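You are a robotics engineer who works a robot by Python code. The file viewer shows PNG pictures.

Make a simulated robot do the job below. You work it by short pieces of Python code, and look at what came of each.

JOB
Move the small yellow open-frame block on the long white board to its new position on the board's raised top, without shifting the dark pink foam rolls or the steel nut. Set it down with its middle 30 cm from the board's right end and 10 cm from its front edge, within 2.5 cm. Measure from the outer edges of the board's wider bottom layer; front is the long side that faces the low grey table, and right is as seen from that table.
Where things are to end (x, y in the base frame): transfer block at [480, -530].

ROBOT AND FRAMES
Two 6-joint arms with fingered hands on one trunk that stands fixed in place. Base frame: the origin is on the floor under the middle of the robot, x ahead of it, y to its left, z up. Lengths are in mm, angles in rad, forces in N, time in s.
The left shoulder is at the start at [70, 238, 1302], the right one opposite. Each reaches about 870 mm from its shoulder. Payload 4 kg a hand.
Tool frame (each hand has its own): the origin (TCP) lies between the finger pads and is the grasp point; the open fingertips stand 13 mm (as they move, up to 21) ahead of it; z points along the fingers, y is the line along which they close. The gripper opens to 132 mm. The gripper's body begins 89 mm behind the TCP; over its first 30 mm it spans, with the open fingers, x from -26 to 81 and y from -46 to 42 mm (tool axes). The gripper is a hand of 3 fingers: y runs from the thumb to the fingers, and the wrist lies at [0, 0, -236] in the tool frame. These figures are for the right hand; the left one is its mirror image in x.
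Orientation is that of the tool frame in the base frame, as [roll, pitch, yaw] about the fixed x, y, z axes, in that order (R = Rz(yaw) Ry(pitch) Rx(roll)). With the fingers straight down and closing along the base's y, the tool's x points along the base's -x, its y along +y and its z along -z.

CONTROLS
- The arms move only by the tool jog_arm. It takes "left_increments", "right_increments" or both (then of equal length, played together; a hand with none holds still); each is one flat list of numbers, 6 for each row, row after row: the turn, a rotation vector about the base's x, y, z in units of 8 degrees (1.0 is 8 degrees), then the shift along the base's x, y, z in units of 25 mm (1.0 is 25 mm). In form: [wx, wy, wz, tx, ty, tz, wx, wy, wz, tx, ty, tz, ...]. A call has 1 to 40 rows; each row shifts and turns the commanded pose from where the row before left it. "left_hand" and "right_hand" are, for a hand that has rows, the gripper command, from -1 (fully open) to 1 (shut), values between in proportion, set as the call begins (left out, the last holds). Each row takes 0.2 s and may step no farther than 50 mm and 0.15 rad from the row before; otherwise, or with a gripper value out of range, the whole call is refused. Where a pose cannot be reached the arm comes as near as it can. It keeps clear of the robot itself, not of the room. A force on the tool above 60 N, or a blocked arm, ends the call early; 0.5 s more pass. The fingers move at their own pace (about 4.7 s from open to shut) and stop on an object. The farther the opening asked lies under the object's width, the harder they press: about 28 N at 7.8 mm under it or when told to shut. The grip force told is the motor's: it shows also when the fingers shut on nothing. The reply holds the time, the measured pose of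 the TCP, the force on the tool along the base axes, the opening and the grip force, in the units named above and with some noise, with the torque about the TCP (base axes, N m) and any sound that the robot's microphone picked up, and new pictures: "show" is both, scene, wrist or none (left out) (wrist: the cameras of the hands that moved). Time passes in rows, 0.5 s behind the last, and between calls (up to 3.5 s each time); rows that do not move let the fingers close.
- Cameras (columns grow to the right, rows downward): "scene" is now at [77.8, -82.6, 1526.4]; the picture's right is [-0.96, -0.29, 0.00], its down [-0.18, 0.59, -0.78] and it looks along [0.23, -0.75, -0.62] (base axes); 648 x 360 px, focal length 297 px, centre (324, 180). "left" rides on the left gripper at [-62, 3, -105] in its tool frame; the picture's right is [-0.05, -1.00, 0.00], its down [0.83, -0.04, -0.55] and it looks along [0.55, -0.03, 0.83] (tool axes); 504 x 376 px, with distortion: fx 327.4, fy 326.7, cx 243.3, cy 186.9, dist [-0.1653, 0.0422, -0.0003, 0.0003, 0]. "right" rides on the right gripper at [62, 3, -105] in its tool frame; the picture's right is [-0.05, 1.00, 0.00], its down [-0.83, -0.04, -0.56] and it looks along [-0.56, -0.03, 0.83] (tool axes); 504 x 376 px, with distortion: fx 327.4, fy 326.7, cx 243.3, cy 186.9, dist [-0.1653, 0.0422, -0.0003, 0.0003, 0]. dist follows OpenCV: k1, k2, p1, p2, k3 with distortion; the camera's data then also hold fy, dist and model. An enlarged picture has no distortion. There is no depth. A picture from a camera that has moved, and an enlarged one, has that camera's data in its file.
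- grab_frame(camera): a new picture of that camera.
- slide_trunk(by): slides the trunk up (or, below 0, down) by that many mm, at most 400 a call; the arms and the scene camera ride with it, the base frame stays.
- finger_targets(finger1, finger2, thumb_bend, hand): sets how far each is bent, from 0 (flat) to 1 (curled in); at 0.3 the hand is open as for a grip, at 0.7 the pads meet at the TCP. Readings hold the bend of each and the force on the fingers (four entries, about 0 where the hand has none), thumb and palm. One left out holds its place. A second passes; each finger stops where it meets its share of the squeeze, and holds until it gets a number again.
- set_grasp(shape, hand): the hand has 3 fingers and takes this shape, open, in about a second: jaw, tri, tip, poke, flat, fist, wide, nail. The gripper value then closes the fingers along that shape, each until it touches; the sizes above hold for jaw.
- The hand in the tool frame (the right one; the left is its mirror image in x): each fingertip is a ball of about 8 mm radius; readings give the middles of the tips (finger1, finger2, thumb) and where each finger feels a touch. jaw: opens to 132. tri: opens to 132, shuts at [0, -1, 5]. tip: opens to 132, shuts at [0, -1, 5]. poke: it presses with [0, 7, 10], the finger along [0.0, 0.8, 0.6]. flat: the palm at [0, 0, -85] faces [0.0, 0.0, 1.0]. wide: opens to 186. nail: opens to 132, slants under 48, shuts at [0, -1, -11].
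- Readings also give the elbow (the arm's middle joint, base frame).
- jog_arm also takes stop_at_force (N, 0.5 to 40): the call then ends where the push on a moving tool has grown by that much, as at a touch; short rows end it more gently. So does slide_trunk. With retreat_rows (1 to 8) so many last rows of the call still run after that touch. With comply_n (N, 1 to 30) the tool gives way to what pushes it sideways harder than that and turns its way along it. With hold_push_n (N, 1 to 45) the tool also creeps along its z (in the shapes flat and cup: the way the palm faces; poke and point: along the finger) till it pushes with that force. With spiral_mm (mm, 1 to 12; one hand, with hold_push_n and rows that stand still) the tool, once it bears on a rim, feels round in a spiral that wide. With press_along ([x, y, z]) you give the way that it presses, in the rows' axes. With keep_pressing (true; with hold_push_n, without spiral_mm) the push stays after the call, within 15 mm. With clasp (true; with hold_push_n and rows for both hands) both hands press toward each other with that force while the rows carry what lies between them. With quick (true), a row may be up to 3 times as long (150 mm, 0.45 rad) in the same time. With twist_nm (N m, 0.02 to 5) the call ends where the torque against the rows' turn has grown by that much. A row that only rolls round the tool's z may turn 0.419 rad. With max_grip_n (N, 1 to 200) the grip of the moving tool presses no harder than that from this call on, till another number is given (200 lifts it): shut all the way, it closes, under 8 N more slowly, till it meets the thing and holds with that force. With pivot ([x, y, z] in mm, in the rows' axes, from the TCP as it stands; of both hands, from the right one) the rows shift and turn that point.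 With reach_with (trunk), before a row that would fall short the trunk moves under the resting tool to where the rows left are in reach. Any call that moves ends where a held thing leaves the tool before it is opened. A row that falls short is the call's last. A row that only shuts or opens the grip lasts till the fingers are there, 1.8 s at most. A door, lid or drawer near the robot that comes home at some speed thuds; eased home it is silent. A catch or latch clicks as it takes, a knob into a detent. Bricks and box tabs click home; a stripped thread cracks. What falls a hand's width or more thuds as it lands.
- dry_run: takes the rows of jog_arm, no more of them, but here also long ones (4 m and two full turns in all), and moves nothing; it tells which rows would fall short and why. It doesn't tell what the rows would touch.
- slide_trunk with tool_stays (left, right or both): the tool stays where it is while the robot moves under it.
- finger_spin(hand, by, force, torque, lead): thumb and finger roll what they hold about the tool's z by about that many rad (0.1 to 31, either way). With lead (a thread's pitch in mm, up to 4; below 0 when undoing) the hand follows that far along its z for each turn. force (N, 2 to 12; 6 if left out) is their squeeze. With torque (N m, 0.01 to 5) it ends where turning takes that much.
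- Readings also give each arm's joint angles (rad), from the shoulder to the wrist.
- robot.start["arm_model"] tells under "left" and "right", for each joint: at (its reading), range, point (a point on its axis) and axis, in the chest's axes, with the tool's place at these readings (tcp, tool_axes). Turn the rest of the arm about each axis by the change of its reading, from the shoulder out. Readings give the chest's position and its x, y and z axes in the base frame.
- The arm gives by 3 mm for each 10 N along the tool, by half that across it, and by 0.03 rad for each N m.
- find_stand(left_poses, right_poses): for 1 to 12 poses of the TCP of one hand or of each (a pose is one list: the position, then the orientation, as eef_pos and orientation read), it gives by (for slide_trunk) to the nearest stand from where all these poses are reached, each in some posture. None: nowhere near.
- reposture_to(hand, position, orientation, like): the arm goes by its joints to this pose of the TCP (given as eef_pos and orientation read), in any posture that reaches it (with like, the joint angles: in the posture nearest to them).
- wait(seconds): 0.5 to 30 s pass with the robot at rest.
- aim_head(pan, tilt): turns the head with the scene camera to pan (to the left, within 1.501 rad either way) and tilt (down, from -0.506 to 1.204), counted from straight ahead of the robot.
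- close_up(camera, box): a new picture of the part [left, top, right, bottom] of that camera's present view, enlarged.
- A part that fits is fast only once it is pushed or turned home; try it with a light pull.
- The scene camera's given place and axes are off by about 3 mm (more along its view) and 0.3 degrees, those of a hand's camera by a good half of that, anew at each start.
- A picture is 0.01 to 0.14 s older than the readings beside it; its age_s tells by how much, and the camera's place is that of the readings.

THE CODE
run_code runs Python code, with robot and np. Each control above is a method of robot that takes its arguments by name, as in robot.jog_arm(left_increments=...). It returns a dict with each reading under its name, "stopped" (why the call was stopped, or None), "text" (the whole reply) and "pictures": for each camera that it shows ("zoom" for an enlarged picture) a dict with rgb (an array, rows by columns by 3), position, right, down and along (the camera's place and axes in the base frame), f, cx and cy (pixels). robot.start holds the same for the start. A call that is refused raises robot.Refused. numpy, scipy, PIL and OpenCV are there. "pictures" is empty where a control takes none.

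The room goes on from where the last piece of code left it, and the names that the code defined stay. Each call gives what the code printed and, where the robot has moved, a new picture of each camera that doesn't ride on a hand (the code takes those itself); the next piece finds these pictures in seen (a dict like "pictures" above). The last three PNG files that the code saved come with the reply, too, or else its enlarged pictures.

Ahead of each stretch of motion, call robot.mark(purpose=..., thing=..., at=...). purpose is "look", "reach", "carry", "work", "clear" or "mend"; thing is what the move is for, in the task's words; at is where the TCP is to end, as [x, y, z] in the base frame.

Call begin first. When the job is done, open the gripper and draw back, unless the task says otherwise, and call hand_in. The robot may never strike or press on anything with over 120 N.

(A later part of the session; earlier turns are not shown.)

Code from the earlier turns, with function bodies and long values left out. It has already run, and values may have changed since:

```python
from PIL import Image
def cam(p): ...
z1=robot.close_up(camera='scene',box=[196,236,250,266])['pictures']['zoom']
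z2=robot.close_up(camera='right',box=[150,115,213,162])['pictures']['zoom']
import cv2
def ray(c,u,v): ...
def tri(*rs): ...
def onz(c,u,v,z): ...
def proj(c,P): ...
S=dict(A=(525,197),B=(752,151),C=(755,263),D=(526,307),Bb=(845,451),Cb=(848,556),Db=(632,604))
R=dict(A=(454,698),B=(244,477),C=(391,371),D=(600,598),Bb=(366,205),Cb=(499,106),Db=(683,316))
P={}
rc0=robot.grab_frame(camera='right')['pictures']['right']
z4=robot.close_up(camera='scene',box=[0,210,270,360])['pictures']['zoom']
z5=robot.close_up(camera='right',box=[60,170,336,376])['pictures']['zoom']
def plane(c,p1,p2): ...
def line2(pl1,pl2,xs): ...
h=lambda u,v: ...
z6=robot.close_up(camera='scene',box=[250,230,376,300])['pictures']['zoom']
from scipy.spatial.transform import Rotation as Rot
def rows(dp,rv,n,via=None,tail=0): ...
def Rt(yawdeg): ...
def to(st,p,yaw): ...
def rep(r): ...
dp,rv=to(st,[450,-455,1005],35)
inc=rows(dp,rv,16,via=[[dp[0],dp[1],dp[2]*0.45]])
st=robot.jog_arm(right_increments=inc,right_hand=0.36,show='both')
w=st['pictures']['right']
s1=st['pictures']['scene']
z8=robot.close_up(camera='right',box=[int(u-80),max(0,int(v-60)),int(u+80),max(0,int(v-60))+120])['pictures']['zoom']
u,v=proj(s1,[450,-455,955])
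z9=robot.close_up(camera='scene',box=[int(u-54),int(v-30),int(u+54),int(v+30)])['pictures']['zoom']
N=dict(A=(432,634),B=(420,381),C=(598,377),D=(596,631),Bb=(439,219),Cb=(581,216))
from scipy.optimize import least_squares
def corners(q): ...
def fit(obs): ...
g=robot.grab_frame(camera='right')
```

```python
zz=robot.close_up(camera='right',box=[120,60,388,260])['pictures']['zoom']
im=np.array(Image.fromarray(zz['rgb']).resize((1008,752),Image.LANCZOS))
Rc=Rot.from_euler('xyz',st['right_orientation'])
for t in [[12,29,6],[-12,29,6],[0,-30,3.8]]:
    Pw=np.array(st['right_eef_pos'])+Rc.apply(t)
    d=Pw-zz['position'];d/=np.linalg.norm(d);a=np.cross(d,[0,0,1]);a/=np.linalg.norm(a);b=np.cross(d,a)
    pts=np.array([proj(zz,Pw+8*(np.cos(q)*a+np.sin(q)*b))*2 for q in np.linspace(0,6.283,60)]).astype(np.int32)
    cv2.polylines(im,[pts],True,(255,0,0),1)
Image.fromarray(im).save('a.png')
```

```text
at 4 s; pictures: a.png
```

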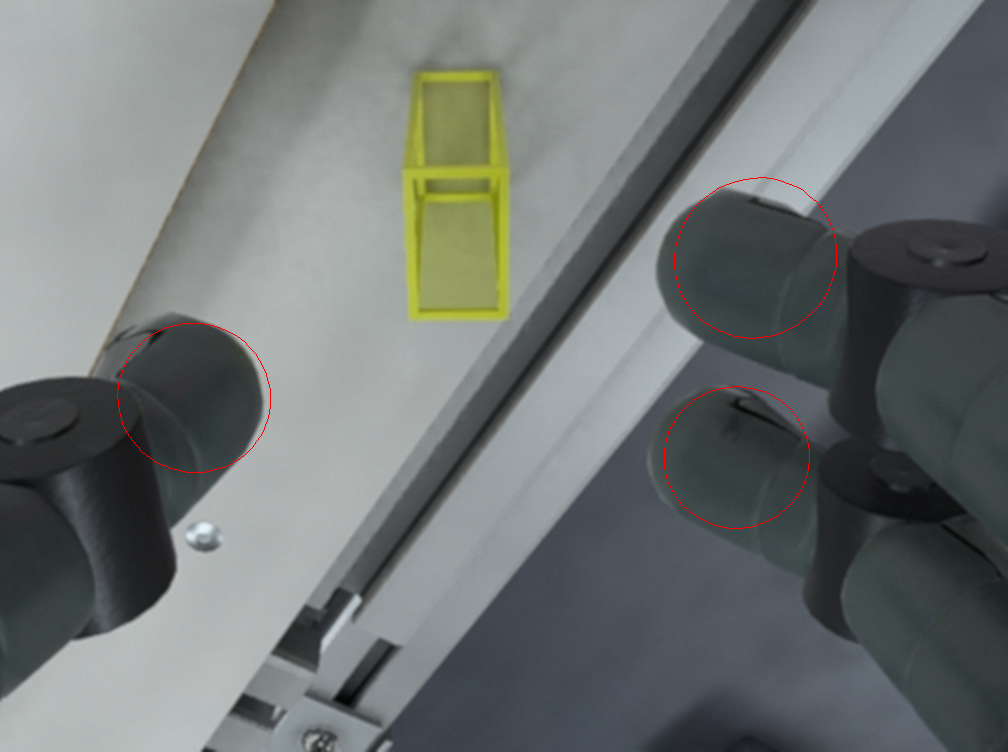

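```python
robot.mark(purpose='reach',thing='small yellow open-frame block',at=[450.2,-453.5,942])
dp,rv=to(st,[450.2,-453.5,942],33)
st=robot.jog_arm(right_increments=rows(dp,rv,8,via=[[dp[0],dp[1],dp[2]*0.4]]),show='wrist')
rep(st)
w=st['pictures']['right']
zz=robot.close_up(camera='right',box=[140,90,354,250])['pictures']['zoom']
Image.fromarray(zz['rgb']).resize((1008,752),Image.LANCZOS).save('a.png')
C=corners([450.8,-454.2,908.3,49,22.4,14.3,np.radians(33)])
for k in C: print(k,proj(zz,C[k])*2)
```

```text
stopped None
time 6.4
right_eef_pos [452.6, -453.1, 942.2]
right_orientation [-3.139, -0.007, -2.557]
right_wrist_force [1.0, -0.5, -0.3]
right_wrist_torque [0.0, 0.03, -0.01]
right_width 41.3
right_gripper_force 0.1
right_shape jaw
right_bend [0.57, 0.57, 0.57]
right_finger forces [0.1, 0.0, 0.0, 0.1, 0.0, 0.0]
right_fingertips [[11.9, 28.8, 5.8], [-12.1, 29.3, 6.2], [-0.4, -30.2, 3.3]]
right_joint angles [-0.841, 2.328, 0.0, 1.749, -0.997, 0.621, 1.216]
right_elbow [255.5, -468.9, 1424.8]
chest position [2.8, 0.1, 1301.4]
Ab [414.1 290.3]
A [386.7 588.4]
Bb [397.3  77.4]
B [359.5 324.8]
Cb [549.1  70.9]
C [573.8 316.5]
Db [553.7 284.9]
D [577.3 581.9]
at 6 s; pictures: scene, a.png
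```

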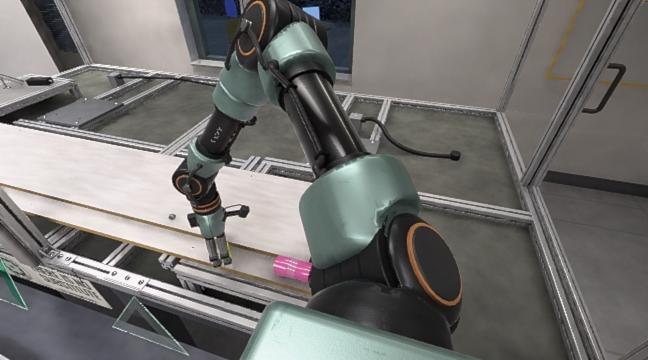

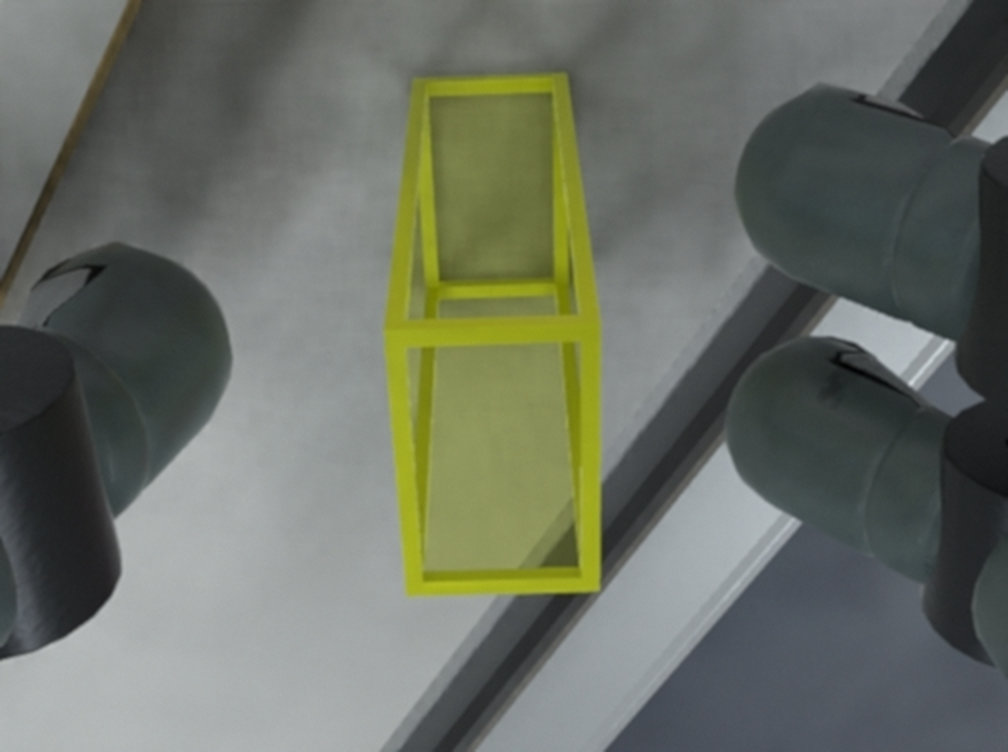

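```python
def fit6(c,D,st,q0=None):
    dims=[49.0,22.4,14.3]
    C0=corners([0,0,-24.5,*dims,0])
    def res(q):
        Rr=Rot.from_euler('xyz',q[3:]);r=[]
        for k in D: r+=list(proj(c,q[:3]+Rr.apply(C0[k]))*2-D[k])
        return r
    s=least_squares(res,q0 if q0 is not None else [450,-454,933,0,0,0.58])
    Rc=Rot.from_euler('xyz',st['right_orientation'])
    print('centre',s.x[:3],'deg',np.degrees(s.x[3:]),'rms',np.sqrt(np.mean(s.fun**2)),'in tool',Rc.inv().apply(s.x[:3]-np.array(st['right_eef_pos'])))
    return s.x
M=dict(A=(407,597),B=(384,323),C=(601,315),D=(600,591),Bb=(414,78),Cb=(567,73))
q=fit6(zz,M,st)
fit([(zz,M),(z8,N),(z2,R)])
```

```text
centre [ 449.2 -453.3  935.1] deg [-0.1 -0.8 32.7] rms 1.0111217702740893 in tool [2.9 1.7 7.1]
[ 449.9 -453.8  910.3   48.5   22.4   14.2] 32.88571447959992 0.4060778600383596
at 6 s; pictures: none, as the robot has not moved
```

```python
robot.mark(purpose='reach',thing='small yellow open-frame block',at=[449,-452.6,942])
inc=[0,0,-0.04,-2.2/25,0.3/25,0, 0,0,-0.03,-1.4/25,0.2/25,0]+[0]*6*7
st=robot.jog_arm(right_increments=inc,right_hand=1,max_grip_n=8,show='wrist')
rep(st)
zz=robot.close_up(camera='right',box=[140,90,354,250])['pictures']['zoom']
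Image.fromarray(zz['rgb']).resize((1008,752),Image.LANCZOS).save('a.png')
```

```text
stopped None
time 8.3
right_eef_pos [448.2, -453.5, 940.7]
right_orientation [-3.142, -0.007, -2.565]
right_wrist_force [0.3, 0.7, 0.9]
right_mean force [0.07, 0.12, 0.2]
right_wrist_torque [-0.04, -0.01, -0.01]
right_width 8.7
right_gripper_force 8.1
right_shape jaw
right_bend [0.68, 0.68, 0.66]
right_finger forces [3.9, 4.0, 0.0, 0.0, 7.9, 0.1]
right_fingertips [[11.2, 10.9, 5.6], [-11.2, 11.4, 5.0], [1.0, -15.1, 3.3]]
right_touch [[11.0, 5.4, 5.8], [-10.9, 5.8, 5.3], [-0.1, -9.0, 4.2]]
right_joint angles [-0.829, 2.309, 0.0, 1.765, -1.031, 0.628, 1.246]
right_elbow [248.2, -475.4, 1425.8]
chest position [2.7, 0.1, 1301.4]
at 8 s; pictures: scene, a.png
```

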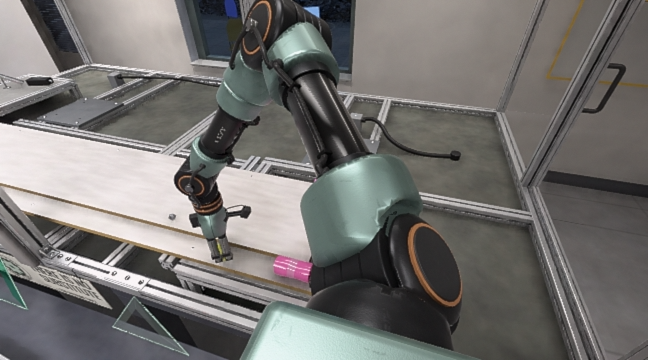

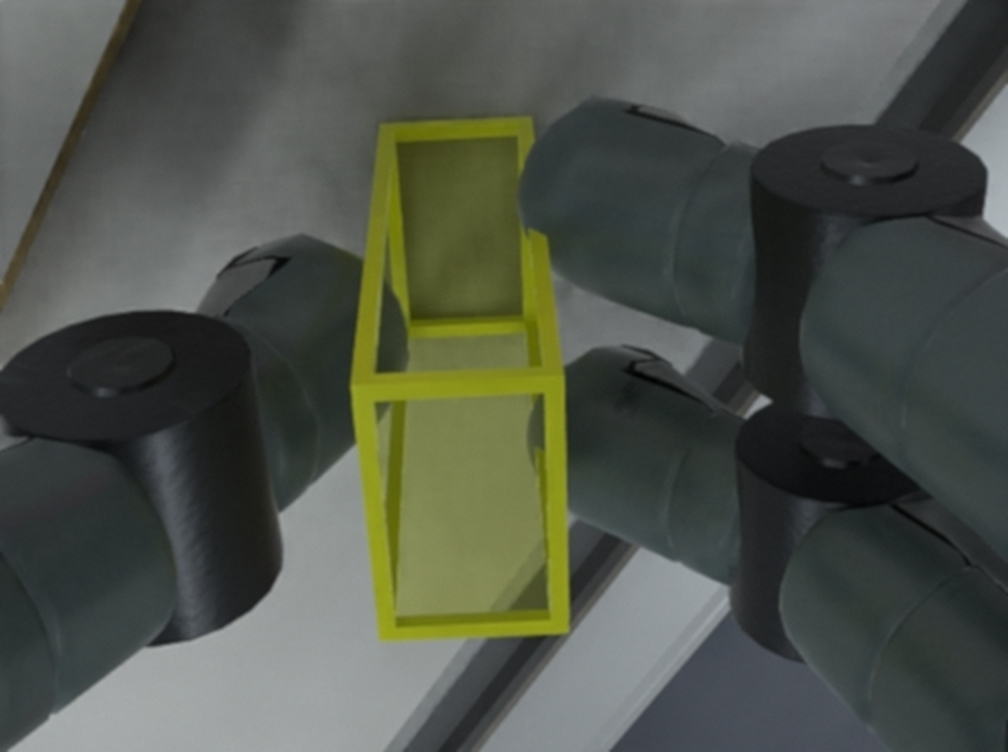

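```python
M=dict(A=(380,641),B=(350,379),C=(565,368),D=(571,633),Bb=(380,123),Cb=(533,116))
qg=fit6(zz,M,st);zg=st['right_eef_pos'][2]
robot.mark(purpose='carry',thing='small yellow open-frame block',at=[479.5,-528.7,956])
dp,rv=to(st,[479.5,-528.7,967],33)
st=robot.jog_arm(right_increments=rows(dp,rv*0,14,via=[[0,0,60],[dp[0],dp[1],70]]),show='both')
rep(st)
zz=robot.close_up(camera='right',box=[140,90,354,250])['pictures']['zoom']
Image.fromarray(zz['rgb']).resize((1008,752),Image.LANCZOS).save('a.png')
s1=st['pictures']['scene']
u,v=proj(s1,[480,-530,945])
z9=robot.close_up(camera='scene',box=[int(u-54),int(v-30),int(u+54),int(v+30)])['pictures']['zoom']
Image.fromarray(z9['rgb']).resize((1296,720),Image.LANCZOS).save('b.png')
```

```text
centre [ 448.7 -454.3  936.1] deg [-1.2 -0.9 32.8] rms 0.5208437957020748 in tool [-0.  -1.   4.6]
stopped stopped in row 14 (right hand): the held thing left the tool; the commanded pose is now the measured one
time 11.5
right_eef_pos [479.6, -529.0, 967.4]
right_orientation [-3.142, -0.007, -2.565]
right_wrist_force [0.0, 0.3, 0.2]
right_wrist_torque [0.03, 0.04, 0.01]
right_width 0.4
right_gripper_force 0.0
right_shape jaw
right_bend [0.71, 0.71, 0.69]
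right_finger forces [0.0, 0.0, 0.0, 0.1, 0.1, 0.1]
right_fingertips [[11.7, 5.2, 5.3], [-11.4, 6.2, 5.3], [0.0, -8.7, 3.2]]
right_joint angles [-0.848, 2.269, 0.0, 1.489, -0.815, 0.78, 0.911]
right_elbow [243.4, -484.0, 1417.4]
chest position [2.7, -0.1, 1301.4]
at 12 s; pictures: scene, a.png, b.png
```

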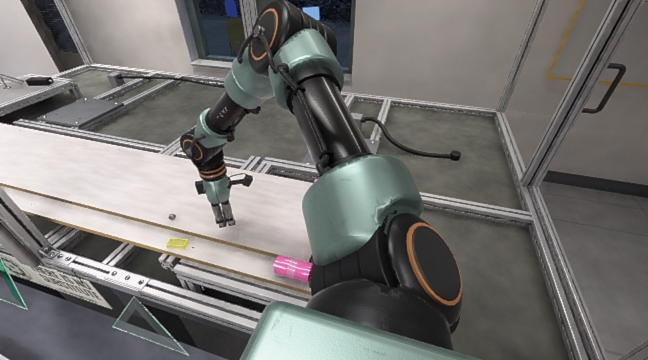

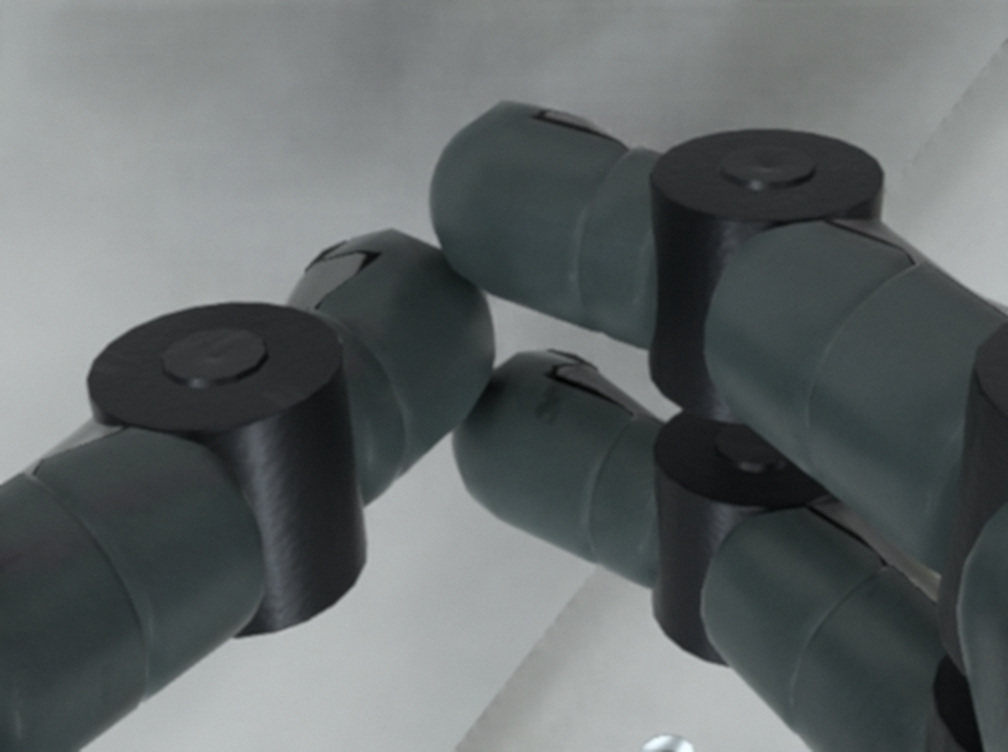

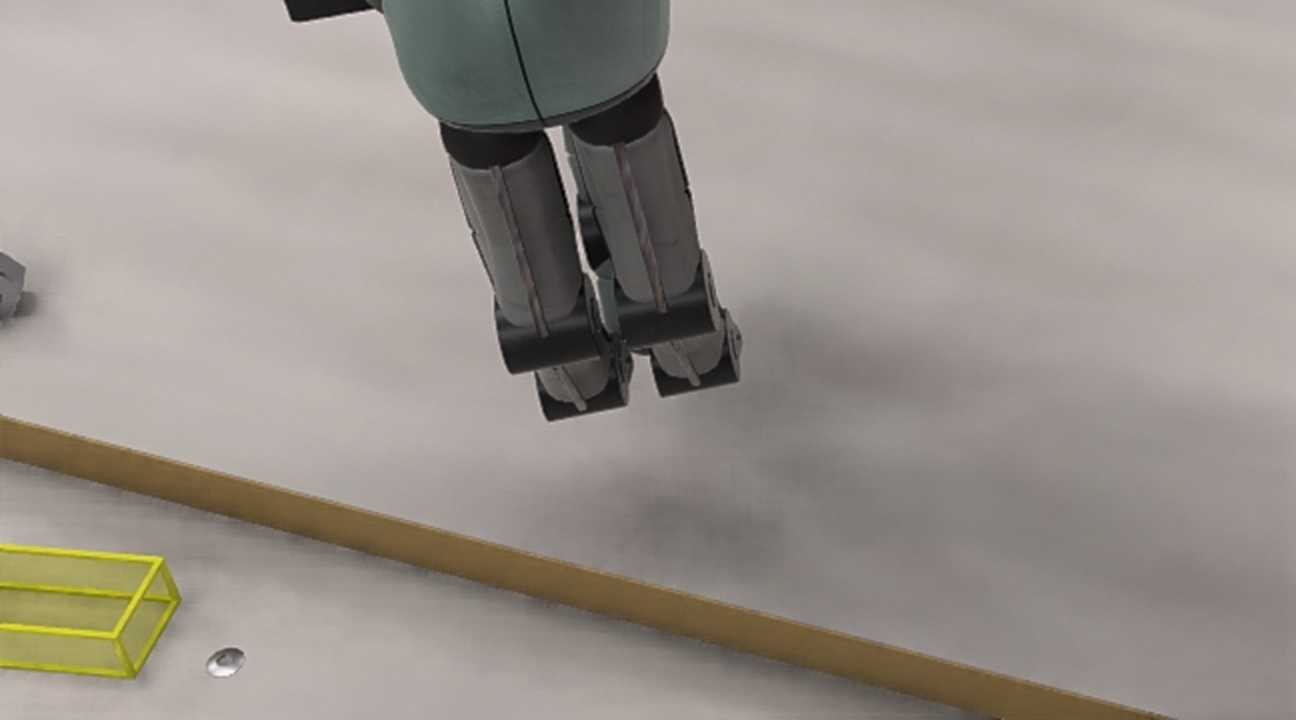

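```python
s2=robot.grab_frame(camera='scene')['pictures']['scene']
za=robot.close_up(camera='scene',box=[151,229,205,259])['pictures']['zoom']
Image.fromarray(za['rgb']).resize((1296,720),Image.LANCZOS).save('a.png')
w=robot.grab_frame(camera='right')['pictures']['right']
Image.fromarray(w['rgb']).resize((1008,752),Image.LANCZOS).save('b.png')
zb=robot.close_up(camera='scene',box=[0,110,270,260])['pictures']['zoom']
Image.fromarray(zb['rgb']).resize((1296,720),Image.LANCZOS).save('c.png')
print(proj(w,[590,-455,915]));print(cam(za))
```

```text
[253.8 286.2]
{'position': array([  78.8,  -82.8, 1526.3]), 'right': array([-1. , -0.3,  0. ]), 'down': array([-0.2,  0.6, -0.8]), 'along': array([ 0.2, -0.7, -0.6]), 'f': 3562.0, 'cx': 2076.0, 'cy': -588.0, 'age_s': 0.034}
at 12 s; pictures: a.png, b.png, c.png
```

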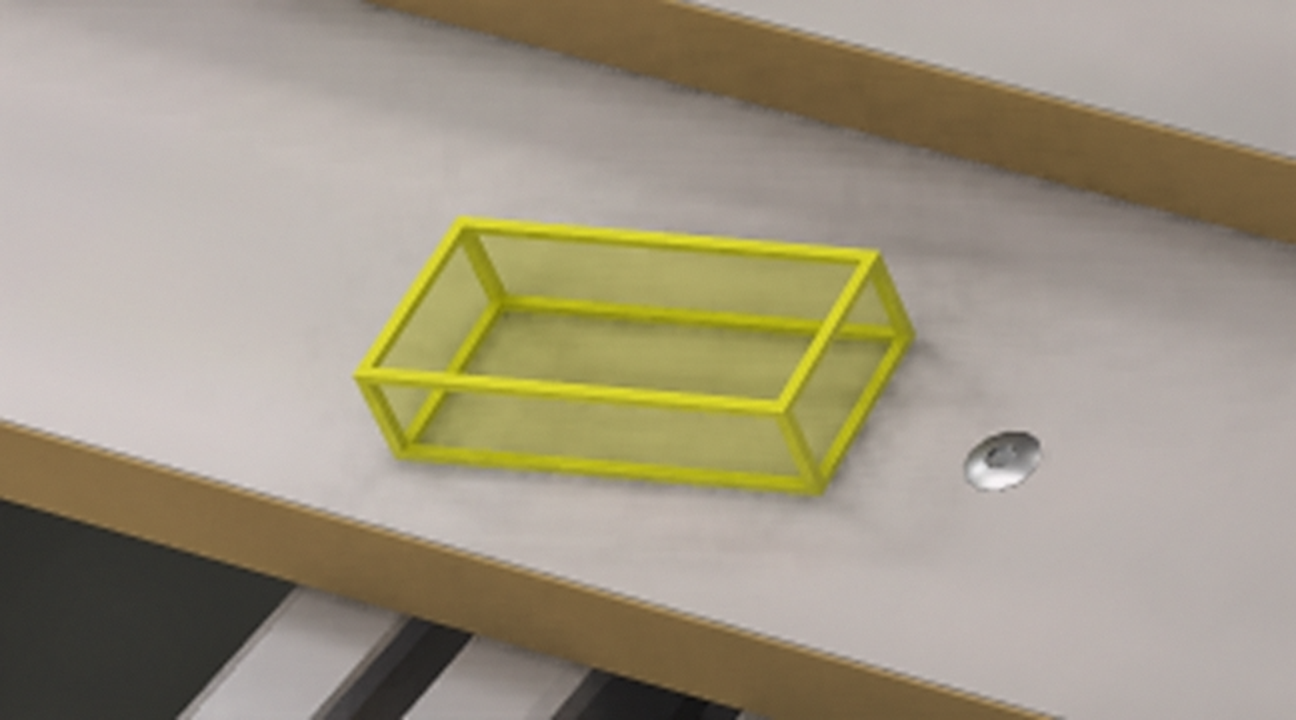

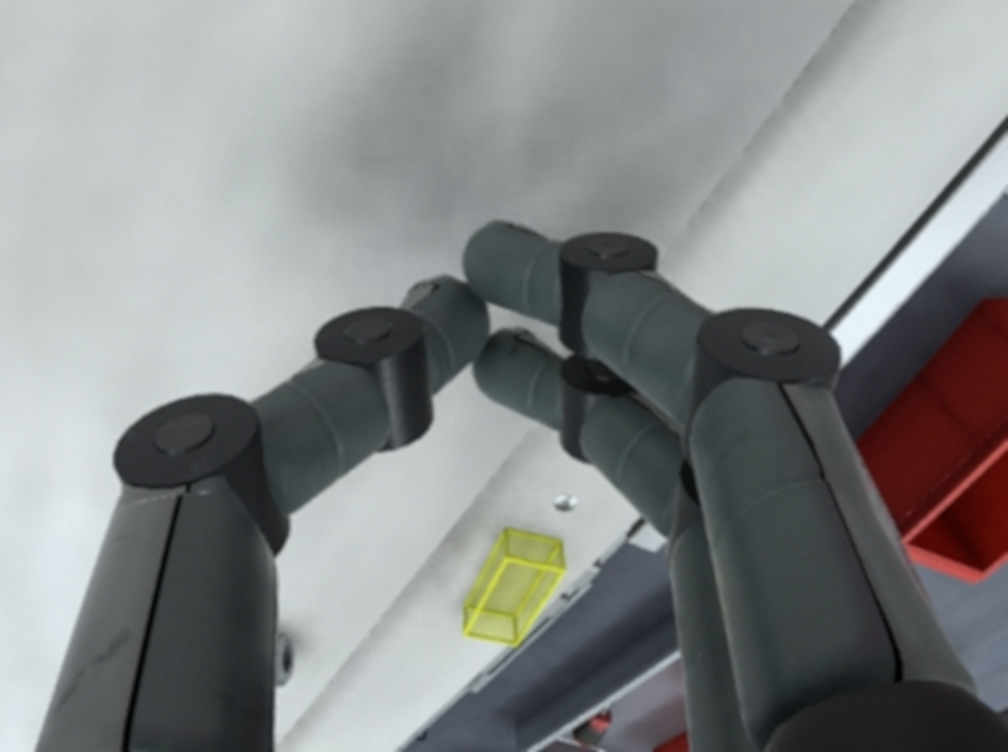

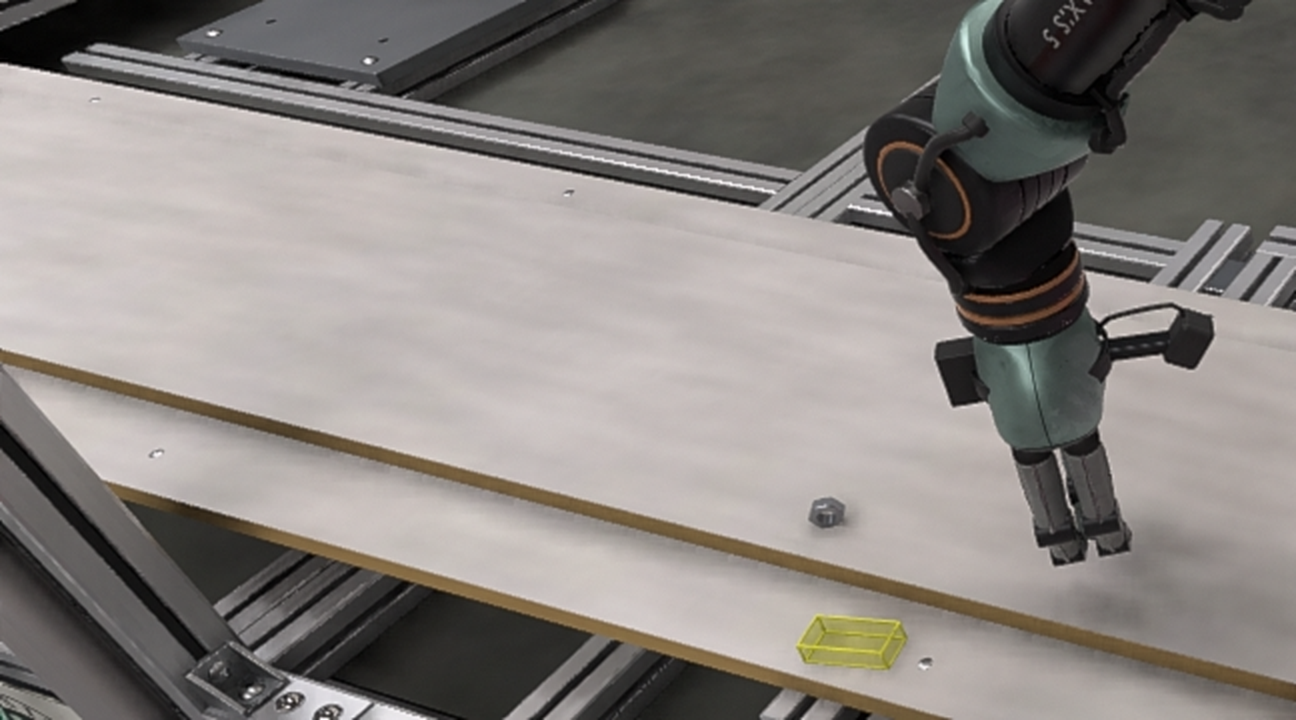

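```python
zc=robot.close_up(camera='right',box=[206,256,306,331])['pictures']['zoom']
Image.fromarray(zc['rgb']).resize((1008,752),Image.LANCZOS).save('a.png')
S2=dict(A=(459,215),B=(879,251),C=(783,412),D=(353,377),Bb=(916,337),Cb=(822,495),Db=(397,459))
for k in S2: print(k,onz(za,*h(*S2[k]),908.5 if 'b' in k else 922.8))
zd=robot.close_up(camera='scene',box=[130,110,346,230])['pictures']['zoom']
Image.fromarray(zd['rgb']).resize((1296,720),Image.LANCZOS).save('b.png')
```

```text
A [ 614.2 -457.7  922.8]
B [ 567.2 -466.9  922.8]
C [ 562.9 -445.2  922.8]
D [ 609.8 -435.7  922.8]
Bb [ 567.1 -466.9  908.5]
Cb [ 563.1 -445.5  908.5]
Db [ 610.1 -436.1  908.5]
at 12 s; pictures: a.png, b.png
```

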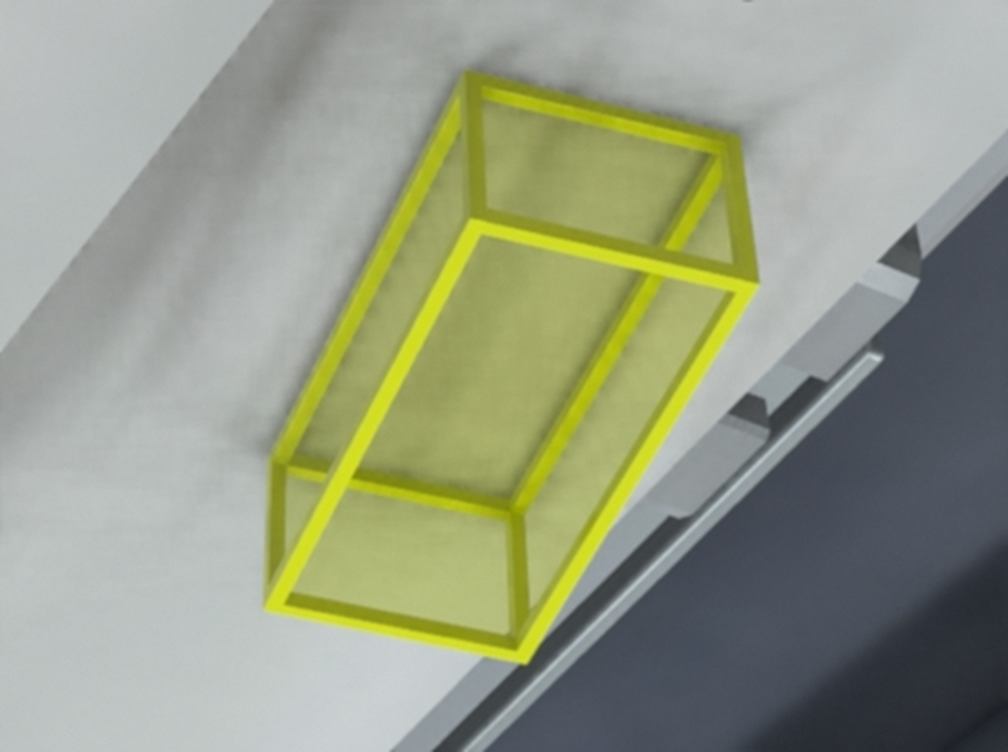

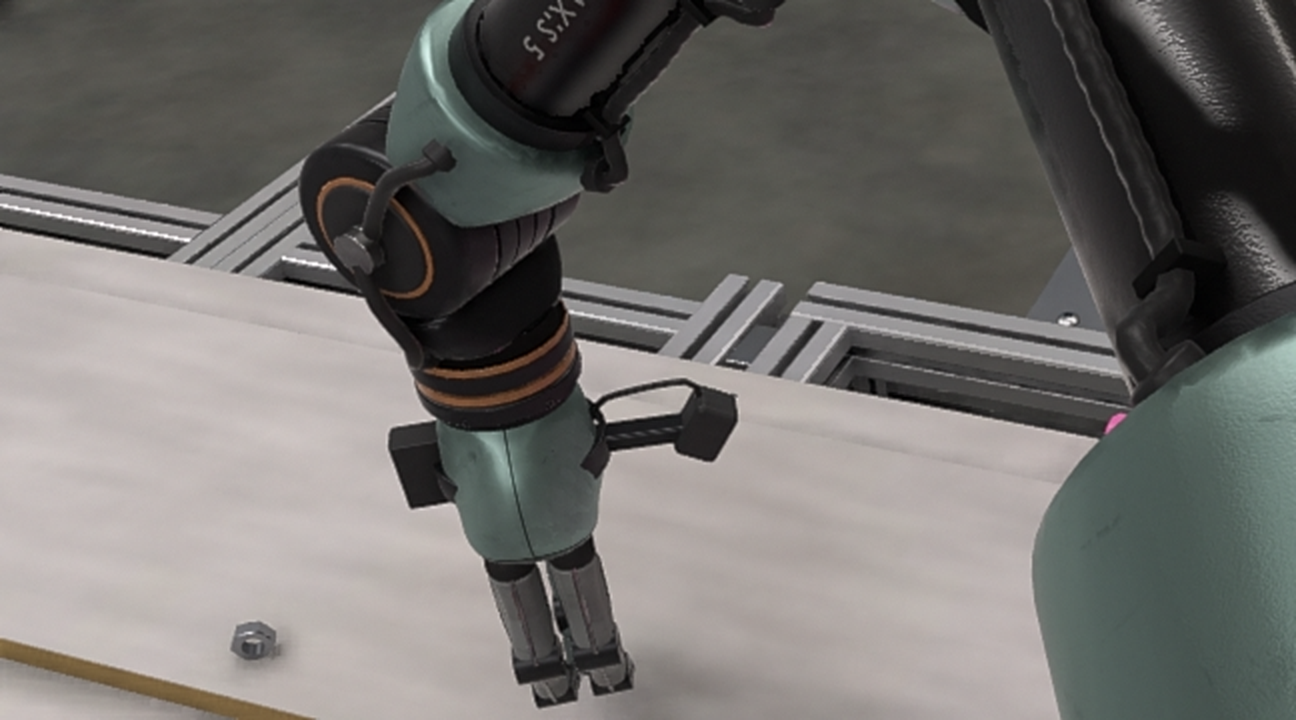

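```python
R2=dict(A=(263,610),B=(470,218),C=(760,283),D=(528,666),Bb=(466,69),Cb=(739,135),Ab=(270,457))
def fitq(obs,q0):
    def res(q):
        C=corners(q);r=[]
        for c,D in obs:
            for k in D:
                o,d=ray(c,*h(*D[k]));r+=list(np.cross(C[k]-o,d))
        return r
    s=least_squares(res,q0);print(s.x[:6],np.degrees(s.x[6]),np.sqrt(np.mean(s.fun**2)));return s.x
ql=fitq([(zc,R2),(za,S2)],[588,-451,908,14,49,22,0.2])
print('set square apex',tri(ray(z4,*h(645,416)),ray(z5,*h(750,158))),'foot',tri(ray(z4,*h(541,561)),ray(z5,*h(822,146))))
print('set square far foot',tri(ray(z4,*h(905,695)),ray(rc0,*h(581,220))))
print('rail end',tri(ray(z4,*h(832,278)),ray(z5,*h(648,97))))
print('stub',tri(ray(z4,*h(762,236)),ray(z5,*h(630,195))))
w1=cam(z8);w1.update(f=327.4,fy=326.7,cx=243.3,cy=186.9,dist=rc0['dist'])
print('bin corner',tri(ray(rc0,*h(765,92)),ray(w1,*h(925,283))))
Rc=Rot.from_euler('xyz',st['right_orientation']);T=np.array(st['right_eef_pos'])
for nm,px in dict(box_a=(389,432),box_b=(411,508),box_c=(389,452),flangeL=(415,380),flangeR=(580,350),camR=(737,400),palmL=(462,520),palmR=(598,510)).items():
    o,d=ray(zd,*h(*px));o=Rc.inv().apply(o-T);d=Rc.inv().apply(d)
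    print(nm,[o+d*(y-o[1])/d[1] for y in(-15,0,15)])
am=robot.start['arm_model']['right'];ch=np.array(st['chest position'])
def fk(q):
    Rm=np.eye(3);t=np.zeros(3);pts=[]
    for i in range(7):
        a=np.array(am['axis'][i]);p=np.array(am['point'][i]);pts.append(Rm@p+t+ch)
        if np.linalg.norm(a)<.5: continue
        Ri=Rot.from_rotvec(a/np.linalg.norm(a)*(q[i]-am['at'][i])).as_matrix()
        t=t+Rm@(p-Ri@p);Rm=Rm@Ri
    return Rm@np.array(am['tcp'])+t+ch,Rm@np.array(am['tool_axes']).T,pts
def ik(p,Rr,q0):
    def res(q):
        a,b,_=fk(q);return np.r_[a-p,200*(Rot.from_matrix(b)*Rr.inv()).as_rotvec(),q[2]]
    s=least_squares(res,q0);return s.x,np.linalg.norm(s.fun)
print(fk(st['right_joint angles'])[0])
def Rh(head):
    z=np.array([np.cos(np.radians(head)),np.sin(np.radians(head)),0]);x=np.array([0,0,1.])
    return Rot.from_matrix(np.c_[x,np.cross(z,x),z])
qg_,e=ik(np.array([584,-452,923.]),Rt(11.3),st['right_joint angles']);print(np.round(qg_,2).tolist(),e)
for head in(-70,-90,-105,-120):
    q=qg_;rv=(Rh(head)*Rt(11.3).inv()).as_rotvec();print('head',head,np.degrees(np.linalg.norm(rv)))
    for s in np.linspace(0,1,21):
        p=np.array([584,-452,990])*(1-s)+s*np.array([480,-530,960])
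        q,e=ik(p,Rot.from_rotvec(rv*s)*Rt(11.3),q)
        if round(s*20)%4==0: print(' ',np.round(q,2).tolist(),round(e,1),fk(q)[2][3],fk(q)[2][5])
```

```text
[ 590.4 -451.6  910.9   14.1   47.6   22.3] 11.488013585727982 1.6865385349398547
set square apex (array([ 693.6, -345.9,  783.5]), [2.3, 2.3]) foot (array([ 765.7, -289.6,  682.7]), [3.3, 3.3])
set square far foot (array([ 513.2, -289.7,  682.8]), [1.5, 1.5])
rail end (array([ 566.2, -396.6,  896. ]), [1.2, 1.2])
stub (array([ 622.1, -408.8,  895.2]), [2.7, 2.7])
bin corner (array([ 388.5, -144.9,  740.8]), [3.3, 3.3])
box_a [array([ -47.8,  -15. , -120.2]), array([ -44.2,    0. , -131. ]), array([ -40.7,   15. , -141.8])]
box_b [array([-49.6, -15. , -81. ]), array([-46. ,   0. , -92.7]), array([ -42.4,   15. , -104.5])]
box_c [array([ -50.3,  -15. , -110.6]), array([ -46.7,    0. , -121.7]), array([ -43. ,   15. , -132.7])]
flangeL [array([ -32.4,  -15. , -142.6]), array([ -29.2,    0. , -152.8]), array([ -26. ,   15. , -163.1])]
flangeR [array([  29.8,  -15. , -144.1]), array([  31.5,    0. , -154.3]), array([  33.1,   15. , -164.5])]
camR [array([  85.2,  -15. , -107. ]), array([  85.5,    0. , -118.2]), array([  85.8,   15. , -129.3])]
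palmL [array([-32.3, -15. , -70.1]), array([-29.2,   0. , -82.2]), array([-26. ,  15. , -94.2])]
palmR [array([ 20.6, -15. , -62.5]), array([ 22.5,   0. , -74.7]), array([ 24.4,  15. , -87. ])]
[ 477.8 -526.8  970. ]
[-1.25, 2.69, 0.0, 1.09, -0.2, 0.78, 1.08] 4.241307563722647e-13
head -70 125.14379216332844
  [-1.08, 2.67, -0.0, 1.18, -0.29, 0.86, 1.14] 0.0 [ 335.4 -384.5 1410.9] [ 583.9 -452.1 1226.3]
  [-1.11, 2.79, -0.0, 1.23, -0.65, 0.91, 1.24] 0.0 [ 353.6 -347.5 1408.8] [ 592.9 -393.  1206.3]
  [-1.17, 2.9, -0.0, 1.34, -1.03, 0.97, 1.36] 0.0 [ 368.4 -313.4 1397.4] [ 577.6 -337.5 1160.7]
  [-1.26, 2.98, -0.0, 1.46, -1.41, 1.08, 1.51] 0.0 [ 380.5 -288.6 1372.2] [ 537.1 -298.9 1097. ]
  [-1.39, 3.0, 0.0, 1.57, -1.78, 1.3, 1.62] 0.0 [ 387.9 -283.  1330.7] [ 475.1 -287.3 1026.1]
  [-1.56, 2.93, 0.0, 1.63, -2.13, 1.6, 1.61] 0.0 [ 384.1 -305.6 1276.6] [ 399.2 -307.9  960.1]
head -90 113.70495282551869
  [-1.08, 2.67, -0.0, 1.18, -0.29, 0.86, 1.14] 0.0 [ 335.4 -384.5 1410.9] [ 583.9 -452.1 1226.3]
  [-1.16, 2.79, -0.0, 1.14, -0.56, 1.0, 1.19] 0.0 [ 357.7 -347.9 1396.7] [ 605.6 -402.8 1207.2]
  [-1.24, 2.9, 0.0, 1.15, -0.83, 1.11, 1.23] 0.0 [ 374.4 -315.  1374.7] [ 607.9 -353.  1164. ]
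  [-1.34, 2.98, 0.0, 1.2, -1.11, 1.22, 1.28] 0.0 [ 385.2 -289.7 1345.4] [ 587.1 -312.9 1102.4]
  [-1.46, 3.02, -0.0, 1.27, -1.4, 1.36, 1.34] 0.0 [ 390.  -276.4 1307.9] [ 543.3 -291.2 1031. ]
  [-1.6, 3.01, -0.0, 1.34, -1.7, 1.54, 1.37] 0.0 [ 387.2 -280.  1262.7] [ 480.1 -293.7  960.1]
head -105 106.16857693829985
  [-1.08, 2.67, -0.0, 1.18, -0.29, 0.86, 1.14] 0.0 [ 335.4 -384.5 1410.9] [ 583.9 -452.1 1226.3]
  [-1.19, 2.79, -0.0, 1.07, -0.5, 1.06, 1.17] 0.0 [ 360.2 -349.  1387.3] [ 613.8 -411.1 1207.8]
  [-1.31, 2.89, -0.0, 0.99, -0.71, 1.23, 1.16] 0.0 [ 377.8 -318.1 1354. ] [ 627.8 -368.1 1165.9]
  [-1.43, 2.96, -0.0, 0.96, -0.93, 1.37, 1.14] 0.0 [ 387.  -294.5 1315.8] [ 621.1 -331.1 1105.4]
  [-1.56, 3.01, -0.0, 0.97, -1.18, 1.49, 1.14] 0.0 [ 388.5 -280.2 1275.3] [ 591.9 -307.2 1033.9]
  [-1.7, 3.02, 0.0, 1.01, -1.44, 1.61, 1.14] 0.0 [ 382.4 -277.6 1233.2] [ 541.2 -301.8  960.1]
head -120 99.78777056734826
  [-1.08, 2.67, -0.0, 1.18, -0.29, 0.86, 1.14] 0.0 [ 335.4 -384.5 1410.9] [ 583.9 -452.1 1226.3]
  [-1.22, 2.78, -0.0, 1.0, -0.44, 1.13, 1.15] 0.0 [ 362.2 -350.7 1377.6] [ 620.8 -420.2 1208.2]
  [-1.39, 2.87, 0.0, 0.81, -0.6, 1.36, 1.1] 0.0 [ 379.9 -322.4 1328.8] [ 645.  -385.8 1167.3]
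  [-1.58, 2.94, -0.0, 0.63, -0.78, 1.57, 1.01] 0.0 [ 384.5 -301.  1270.5] [ 651.  -355.  1107.8]
  [-1.77, 2.98, -0.0, 0.48, -1.0, 1.72, 0.9] 0.0 [ 375.  -287.6 1210.4] [ 635.6 -333.4 1036.1]
  [-1.94, 3.0, 0.0, 0.41, -1.26, 1.81, 0.8] 0.0 [ 355.4 -282.8 1159.2] [ 598.2 -325.4  960.1]
at 12 s; pictures: none, as the robot has not moved
```

```python
rng=np.array(am['range']);idx=[0,1,3,4,5,6]
def marg(q): return float(min(np.min(q[idx]-rng[idx,0]),np.min(rng[idx,1]-q[idx])))
ch0=np.array(st['chest position'])
rs=np.random.RandomState(0)
def allik(p,Rr):
    sols=[]
    for i in range(25):
        q0=rs.uniform(rng[:,0],rng[:,1]);q,e=ik(np.array(p,float),Rr,q0)
        q=(q+np.pi)%(2*np.pi)-np.pi
        if e<0.5 and marg(q)>-0.15 and not any(np.abs(q-s).max()<0.02 for s in sols): sols.append(q)
    return sols
for dz in(0,-100,-200,-300):
    ch=ch0+[0,0,dz];print('dz',dz)
    for nm,p,Rr in[('grasp',[584,-452,923],Rt(11.3)),('h-45',[480,-530,955],Rh(-45)),('h-60',[480,-530,955],Rh(-60)),('h-75',[480,-530,955],Rh(-75)),('h-90',[480,-530,955],Rh(-90)),('h-120',[480,-530,955],Rh(-120))]:
        for q in allik(p,Rr): print('  ',nm,np.round(q,2).tolist(),round(marg(q),2),'elbow',fk(q)[2][3])
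ch=ch0
```

```text
dz 0
   grasp [0.71, 0.45, 0.0, 1.09, 0.35, -1.84, -1.98] 0.17 elbow [ 281.3 -377.2 1102.7]
   grasp [0.71, 0.45, 0.0, 1.09, -2.79, 1.84, 1.16] 0.07 elbow [ 281.3 -377.2 1102.8]
   grasp [-1.25, 2.69, 0.0, 1.09, 2.95, -0.78, -2.06] -0.12 elbow [ 353.8 -377.3 1363.9]
   grasp [-1.25, 2.69, 0.0, 1.09, -0.2, 0.78, 1.08] -0.12 elbow [ 353.8 -377.3 1363.9]
   h-45 [-0.34, 0.47, 0.0, 1.8, -1.23, -0.9, -2.98] 0.03 elbow [   3.9 -382.6 1022.4]
   h-45 [-0.34, 0.47, 0.0, 1.8, 1.91, 0.9, 0.17] 0.71 elbow [   3.9 -382.4 1022.3]
   h-60 [-0.17, 0.29, 0.0, 1.71, 1.84, 1.09, 0.04] 0.69 elbow [  47.5 -329.6  994.4]
   h-60 [-0.17, 0.29, 0.0, 1.71, -1.3, -1.09, -3.1] -0.1 elbow [  47.5 -329.8  994.4]
   h-75 [0.01, 0.18, 0.0, 1.55, 1.75, 1.31, 0.01] 0.58 elbow [ 103.7 -295.1  987. ]
   h-75 [0.01, 0.18, 0.0, 1.55, -1.39, -1.31, -3.13] -0.13 elbow [ 103.7 -295.3  987. ]
   h-90 [0.21, 0.13, 0.0, 1.32, -1.44, -1.54, -3.1] -0.1 elbow [ 166.4 -279.5  997.5]
   h-90 [0.21, 0.13, 0.0, 1.32, 1.7, 1.54, 0.04] 0.47 elbow [ 166.4 -279.4  997.5]
   h-120 [0.83, 0.14, 0.0, 0.31, 1.83, 1.91, 0.45] 0.09 elbow [ 325.7 -282.1 1110.9]
   h-120 [0.83, 0.14, 0.0, 0.31, -1.31, -1.91, -2.69] 0.09 elbow [ 325.6 -282.2 1110.7]
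   h-120 [0.96, 0.14, 0.0, 0.06, -1.28, -1.88, -2.57] 0.03 elbow [ 347.3 -281.7 1143.6]
   h-120 [0.95, 0.14, 0.0, 0.07, 1.86, 1.88, 0.57] 0.03 elbow [ 347.2 -281.6 1143.4]
dz -100
   grasp [0.83, 0.48, 0.0, 1.2, 0.36, -2.07, -1.96] -0.06 elbow [ 300.7 -386.4 1033.3]
   grasp [-1.0, 2.66, 0.0, 1.2, -0.32, 0.91, 1.16] -0.09 elbow [ 325.4 -386.5 1330.3]
   grasp [0.83, 0.48, 0.0, 1.2, -2.78, 2.07, 1.18] -0.06 elbow [ 300.7 -386.5 1033.3]
   grasp [-1.0, 2.66, 0.0, 1.2, 2.82, -0.91, -1.98] -0.09 elbow [ 325.4 -386.5 1330.4]
   h-45 [-0.38, 0.74, 0.0, 2.1, -0.89, -1.13, 3.11] -0.11 elbow [   9.4 -452.6  970.4]
   h-45 [-1.21, 2.41, 0.0, 2.1, 0.08, -1.84, -1.79] -0.06 elbow [ 303.1 -452.7 1258.8]
   h-45 [-0.38, 0.73, 0.0, 2.1, 2.25, 1.13, -0.03] 0.41 elbow [   9.4 -452.5  970.3]
   h-60 [-0.17, 0.42, 0.0, 2.01, 2.08, 1.24, -0.25] 0.5 elbow [  51.5 -368.8  908.7]
   h-60 [-0.17, 0.42, 0.0, 2.01, -1.06, -1.24, 2.9] 0.11 elbow [  51.5 -369.   908.8]
   h-75 [0.02, 0.24, 0.0, 1.84, 1.88, 1.39, -0.3] 0.62 elbow [ 108.7 -315.3  891.9]
   h-75 [0.02, 0.25, 0.0, 1.84, -1.26, -1.39, 2.84] 0.16 elbow [ 108.7 -315.5  892. ]
   h-90 [0.22, 0.17, 0.0, 1.62, -1.4, -1.58, 2.87] 0.13 elbow [ 168.  -291.4  900. ]
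   h-90 [0.22, 0.17, 0.0, 1.62, 1.74, 1.58, -0.27] 0.43 elbow [ 168.  -291.2  899.9]
   h-120 [0.64, 0.17, 0.0, 0.98, -1.46, -2.0, 3.08] -0.08 elbow [ 283.3 -291.6  966.6]
   h-120 [0.64, 0.17, 0.0, 0.98, 1.68, 2.0, -0.06] 0.01 elbow [ 283.4 -291.5  966.6]
dz -200
   grasp [-0.81, 2.66, 0.0, 1.19, -0.36, 1.1, 1.18] -0.1 elbow [ 297.  -385.7 1276.2]
   grasp [-0.81, 2.66, 0.0, 1.2, 2.78, -1.1, -1.96] -0.09 elbow [ 297.  -385.8 1276.2]
   h-45 [-0.65, 1.8, 0.0, 2.32, 2.88, 1.69, 0.6] -0.02 elbow [ 137.5 -549.9 1141.1]
   h-45 [-0.45, 1.34, 0.0, 2.32, 2.67, 1.52, 0.18] 0.19 elbow [  66.7 -549.9 1024.2]
   h-45 [-0.65, 1.8, 0.0, 2.32, -0.26, -1.69, -2.54] 0.2 elbow [ 137.4 -550.  1141.1]
   h-45 [-0.45, 1.35, 0.0, 2.32, -0.47, -1.52, -2.96] 0.04 elbow [  66.8 -549.9 1024.5]
   h-60 [-0.87, 2.54, 0.0, 2.21, 0.54, -1.8, -1.87] 0.03 elbow [ 291.7 -419.1 1249.5]
   h-60 [-0.07, 0.6, 0.0, 2.21, -0.83, -1.45, 2.68] 0.3 elbow [  83.4 -418.9  836.4]
   h-60 [-0.07, 0.6, 0.0, 2.21, 2.31, 1.45, -0.46] 0.3 elbow [  83.4 -418.7  836.2]
   h-75 [0.14, 0.32, 0.0, 2.04, -1.14, -1.5, 2.56] 0.44 elbow [ 142.3 -338.3  804.8]
   h-75 [0.14, 0.32, 0.0, 2.04, 2.0, 1.5, -0.58] 0.47 elbow [ 142.4 -338.1  804.8]
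   h-90 [0.32, 0.21, 0.0, 1.82, 1.77, 1.62, -0.56] 0.39 elbow [ 196.9 -303.2  813.3]
   h-90 [0.32, 0.21, 0.0, 1.82, -1.37, -1.62, 2.59] 0.39 elbow [ 196.8 -303.4  813.3]
   h-120 [0.68, 0.19, 0.0, 1.23, -1.57, -2.0, 2.76] 0.01 elbow [ 292.2 -299.3  876.9]
   h-120 [0.68, 0.19, 0.0, 1.23, 1.57, 2.0, -0.38] 0.01 elbow [ 292.3 -299.2  876.9]
dz -300
   grasp [-0.7, 2.7, 0.0, 1.06, -0.34, 1.34, 1.16] -0.13 elbow [ 279.8 -375.2 1204.1]
   grasp [-0.7, 2.7, 0.0, 1.07, 2.8, -1.34, -1.98] -0.13 elbow [ 279.8 -375.3 1204.1]
   h-60 [0.15, 0.76, 0.0, 2.32, 2.53, 1.66, -0.65] 0.19 elbow [ 135.8 -459.4  778.1]
   h-60 [-0.48, 2.38, 0.0, 2.32, 0.5, -1.77, -2.24] 0.19 elbow [ 202.6 -459.8 1193.8]
   h-60 [-0.48, 2.38, 0.0, 2.32, -2.65, 1.77, 0.91] 0.19 elbow [ 202.8 -459.5 1194. ]
   h-60 [0.15, 0.77, 0.0, 2.32, -0.61, -1.66, 2.5] 0.19 elbow [ 135.8 -459.6  778.3]
   h-75 [0.35, 0.38, 0.0, 2.14, -1.05, -1.6, 2.28] 0.37 elbow [ 200.4 -355.1  731.9]
   h-75 [0.35, 0.37, 0.0, 2.14, 2.09, 1.6, -0.86] 0.37 elbow [ 200.4 -354.8  731.8]
   h-90 [0.5, 0.23, 0.0, 1.91, -1.35, -1.65, 2.31] 0.36 elbow [ 245.9 -311.5  742.4]
   h-90 [0.5, 0.23, 0.0, 1.91, 1.79, 1.65, -0.83] 0.36 elbow [ 245.9 -311.3  742.3]
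   h-120 [0.81, 0.21, 0.0, 1.33, 1.47, 1.96, -0.63] 0.05 elbow [ 318.5 -303.8  807.7]
   h-120 [0.81, 0.21, 0.0, 1.33, -1.67, -1.96, 2.51] 0.05 elbow [ 318.5 -303.9  807.7]
at 12 s; pictures: none, as the robot has not moved
```

```python
def Rg(t,r,yaw=11.4):
    # lean t: wrist toward the block's near end; r: wrist toward the thumb side
    return Rot.from_euler('z',yaw,degrees=True)*Rot.from_euler('y',-t,degrees=True)*Rot.from_euler('x',r,degrees=True)*Rt(0)
def Rstand(head,yaw=11.4): return Rh(head)*Rt(yaw).inv()
print(Rg(6,3).apply([0,0,-236]),(Rstand(-60)*Rg(6,3)).apply([0,0,-236]))
for dz in(-130,-180,-220,-260):
    ch=ch0+[0,0,dz]
    for t,r in((5,3),(7,3),(9,3),(7,6)):
        q,e=ik(np.array([587,-452,926.]),Rg(t,r),st['right_joint angles'])
        s=f'dz {dz} t {t} r {r} grasp {marg(q):.2f} |'
        for head in(-50,-55,-60,-65,-70):
            q2,e=ik(np.array([480,-530,953.]),Rstand(head)*Rg(t,r),[-0.6,2.4,0,2.3,-2.6,1.7,0.9]);s+=f' {head}:{marg(q2):.2f}'+('' if e<.5 else '!')
        print(s)
ch=ch0
l=robot.grab_frame(camera='left')['pictures']['left']
print('table corner',onz(l,*h(370,127),683),onz(l,*h(1000,178),683),onz(l,*h(368,0),683))
for z in(683,750,850): print(proj(l,[410,361,z])*2,proj(l,[410,280,z])*2)
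print(onz(rc0,*h(555,40),683),onz(rc0,*h(1000,47),683))
```

```text
[-21.7 -17.  234.4] [-106.5  209.2   24.6]
dz -130 t 5 r 3 grasp -0.03 | -50:0.06 -55:-0.03 -60:-0.13 -65:-0.21 -70:-0.27
dz -130 t 7 r 3 grasp -0.01 | -50:0.05 -55:-0.01 -60:-0.11 -65:-0.19 -70:-0.26
dz -130 t 9 r 3 grasp 0.01 | -50:0.05 -55:0.02 -60:-0.09 -65:-0.18 -70:-0.25
dz -130 t 7 r 6 grasp 0.00 | -50:0.04 -55:-0.07 -60:-0.16 -65:-0.24 -70:-0.29
dz -180 t 5 r 3 grasp -0.04 | -50:-0.02 -55:0.08 -60:-0.05 -65:-0.15 -70:-0.23
dz -180 t 7 r 3 grasp -0.01 | -50:-0.01 -55:0.10 -60:-0.03 -65:-0.14 -70:-0.22
dz -180 t 9 r 3 grasp 0.01 | -50:-0.00 -55:0.13 -60:-0.02 -65:-0.12 -70:-0.21
dz -180 t 7 r 6 grasp -0.00 | -50:0.12 -55:0.02 -60:-0.10 -65:-0.19 -70:-0.26
dz -220 t 5 r 3 grasp -0.05 | -50:-0.06 -55:0.17 -60:0.01 -65:-0.11 -70:-0.20
dz -220 t 7 r 3 grasp -0.03 | -50:-0.05 -55:0.19 -60:0.03 -65:-0.10 -70:-0.19
dz -220 t 9 r 3 grasp -0.00 | -50:-0.03 -55:0.20 -60:0.04 -65:-0.08 -70:-0.18
dz -220 t 7 r 6 grasp -0.01 | -50:0.10 -55:0.09 -60:-0.05 -65:-0.16 -70:-0.23
dz -260 t 5 r 3 grasp -0.06 | -50:-0.09 -55:0.17 -60:0.06 -65:-0.07 -70:-0.17
dz -260 t 7 r 3 grasp -0.04 | -50:-0.06 -55:0.18 -60:0.07 -65:-0.06 -70:-0.16
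dz -260 t 9 r 3 grasp -0.02 | -50:-0.03 -55:0.18 -60:0.09 -65:-0.05 -70:-0.16
dz -260 t 7 r 6 grasp -0.03 | -50:0.10 -55:0.14 -60:-0.02 -65:-0.13 -70:-0.21
table corner [350.2 449.9 683. ] [ 353.1 -104.6  683. ] [445.5 449.4 683. ]
[485.3  53.6] [591.3  60.5]
[485.2  66. ] [605.3  73.9]
[484.9  92.3] [635.  102.4]
[ 348.7 -313.7  683. ] [350.2 102.7 683. ]
at 12 s; pictures: none, as the robot has not moved
```

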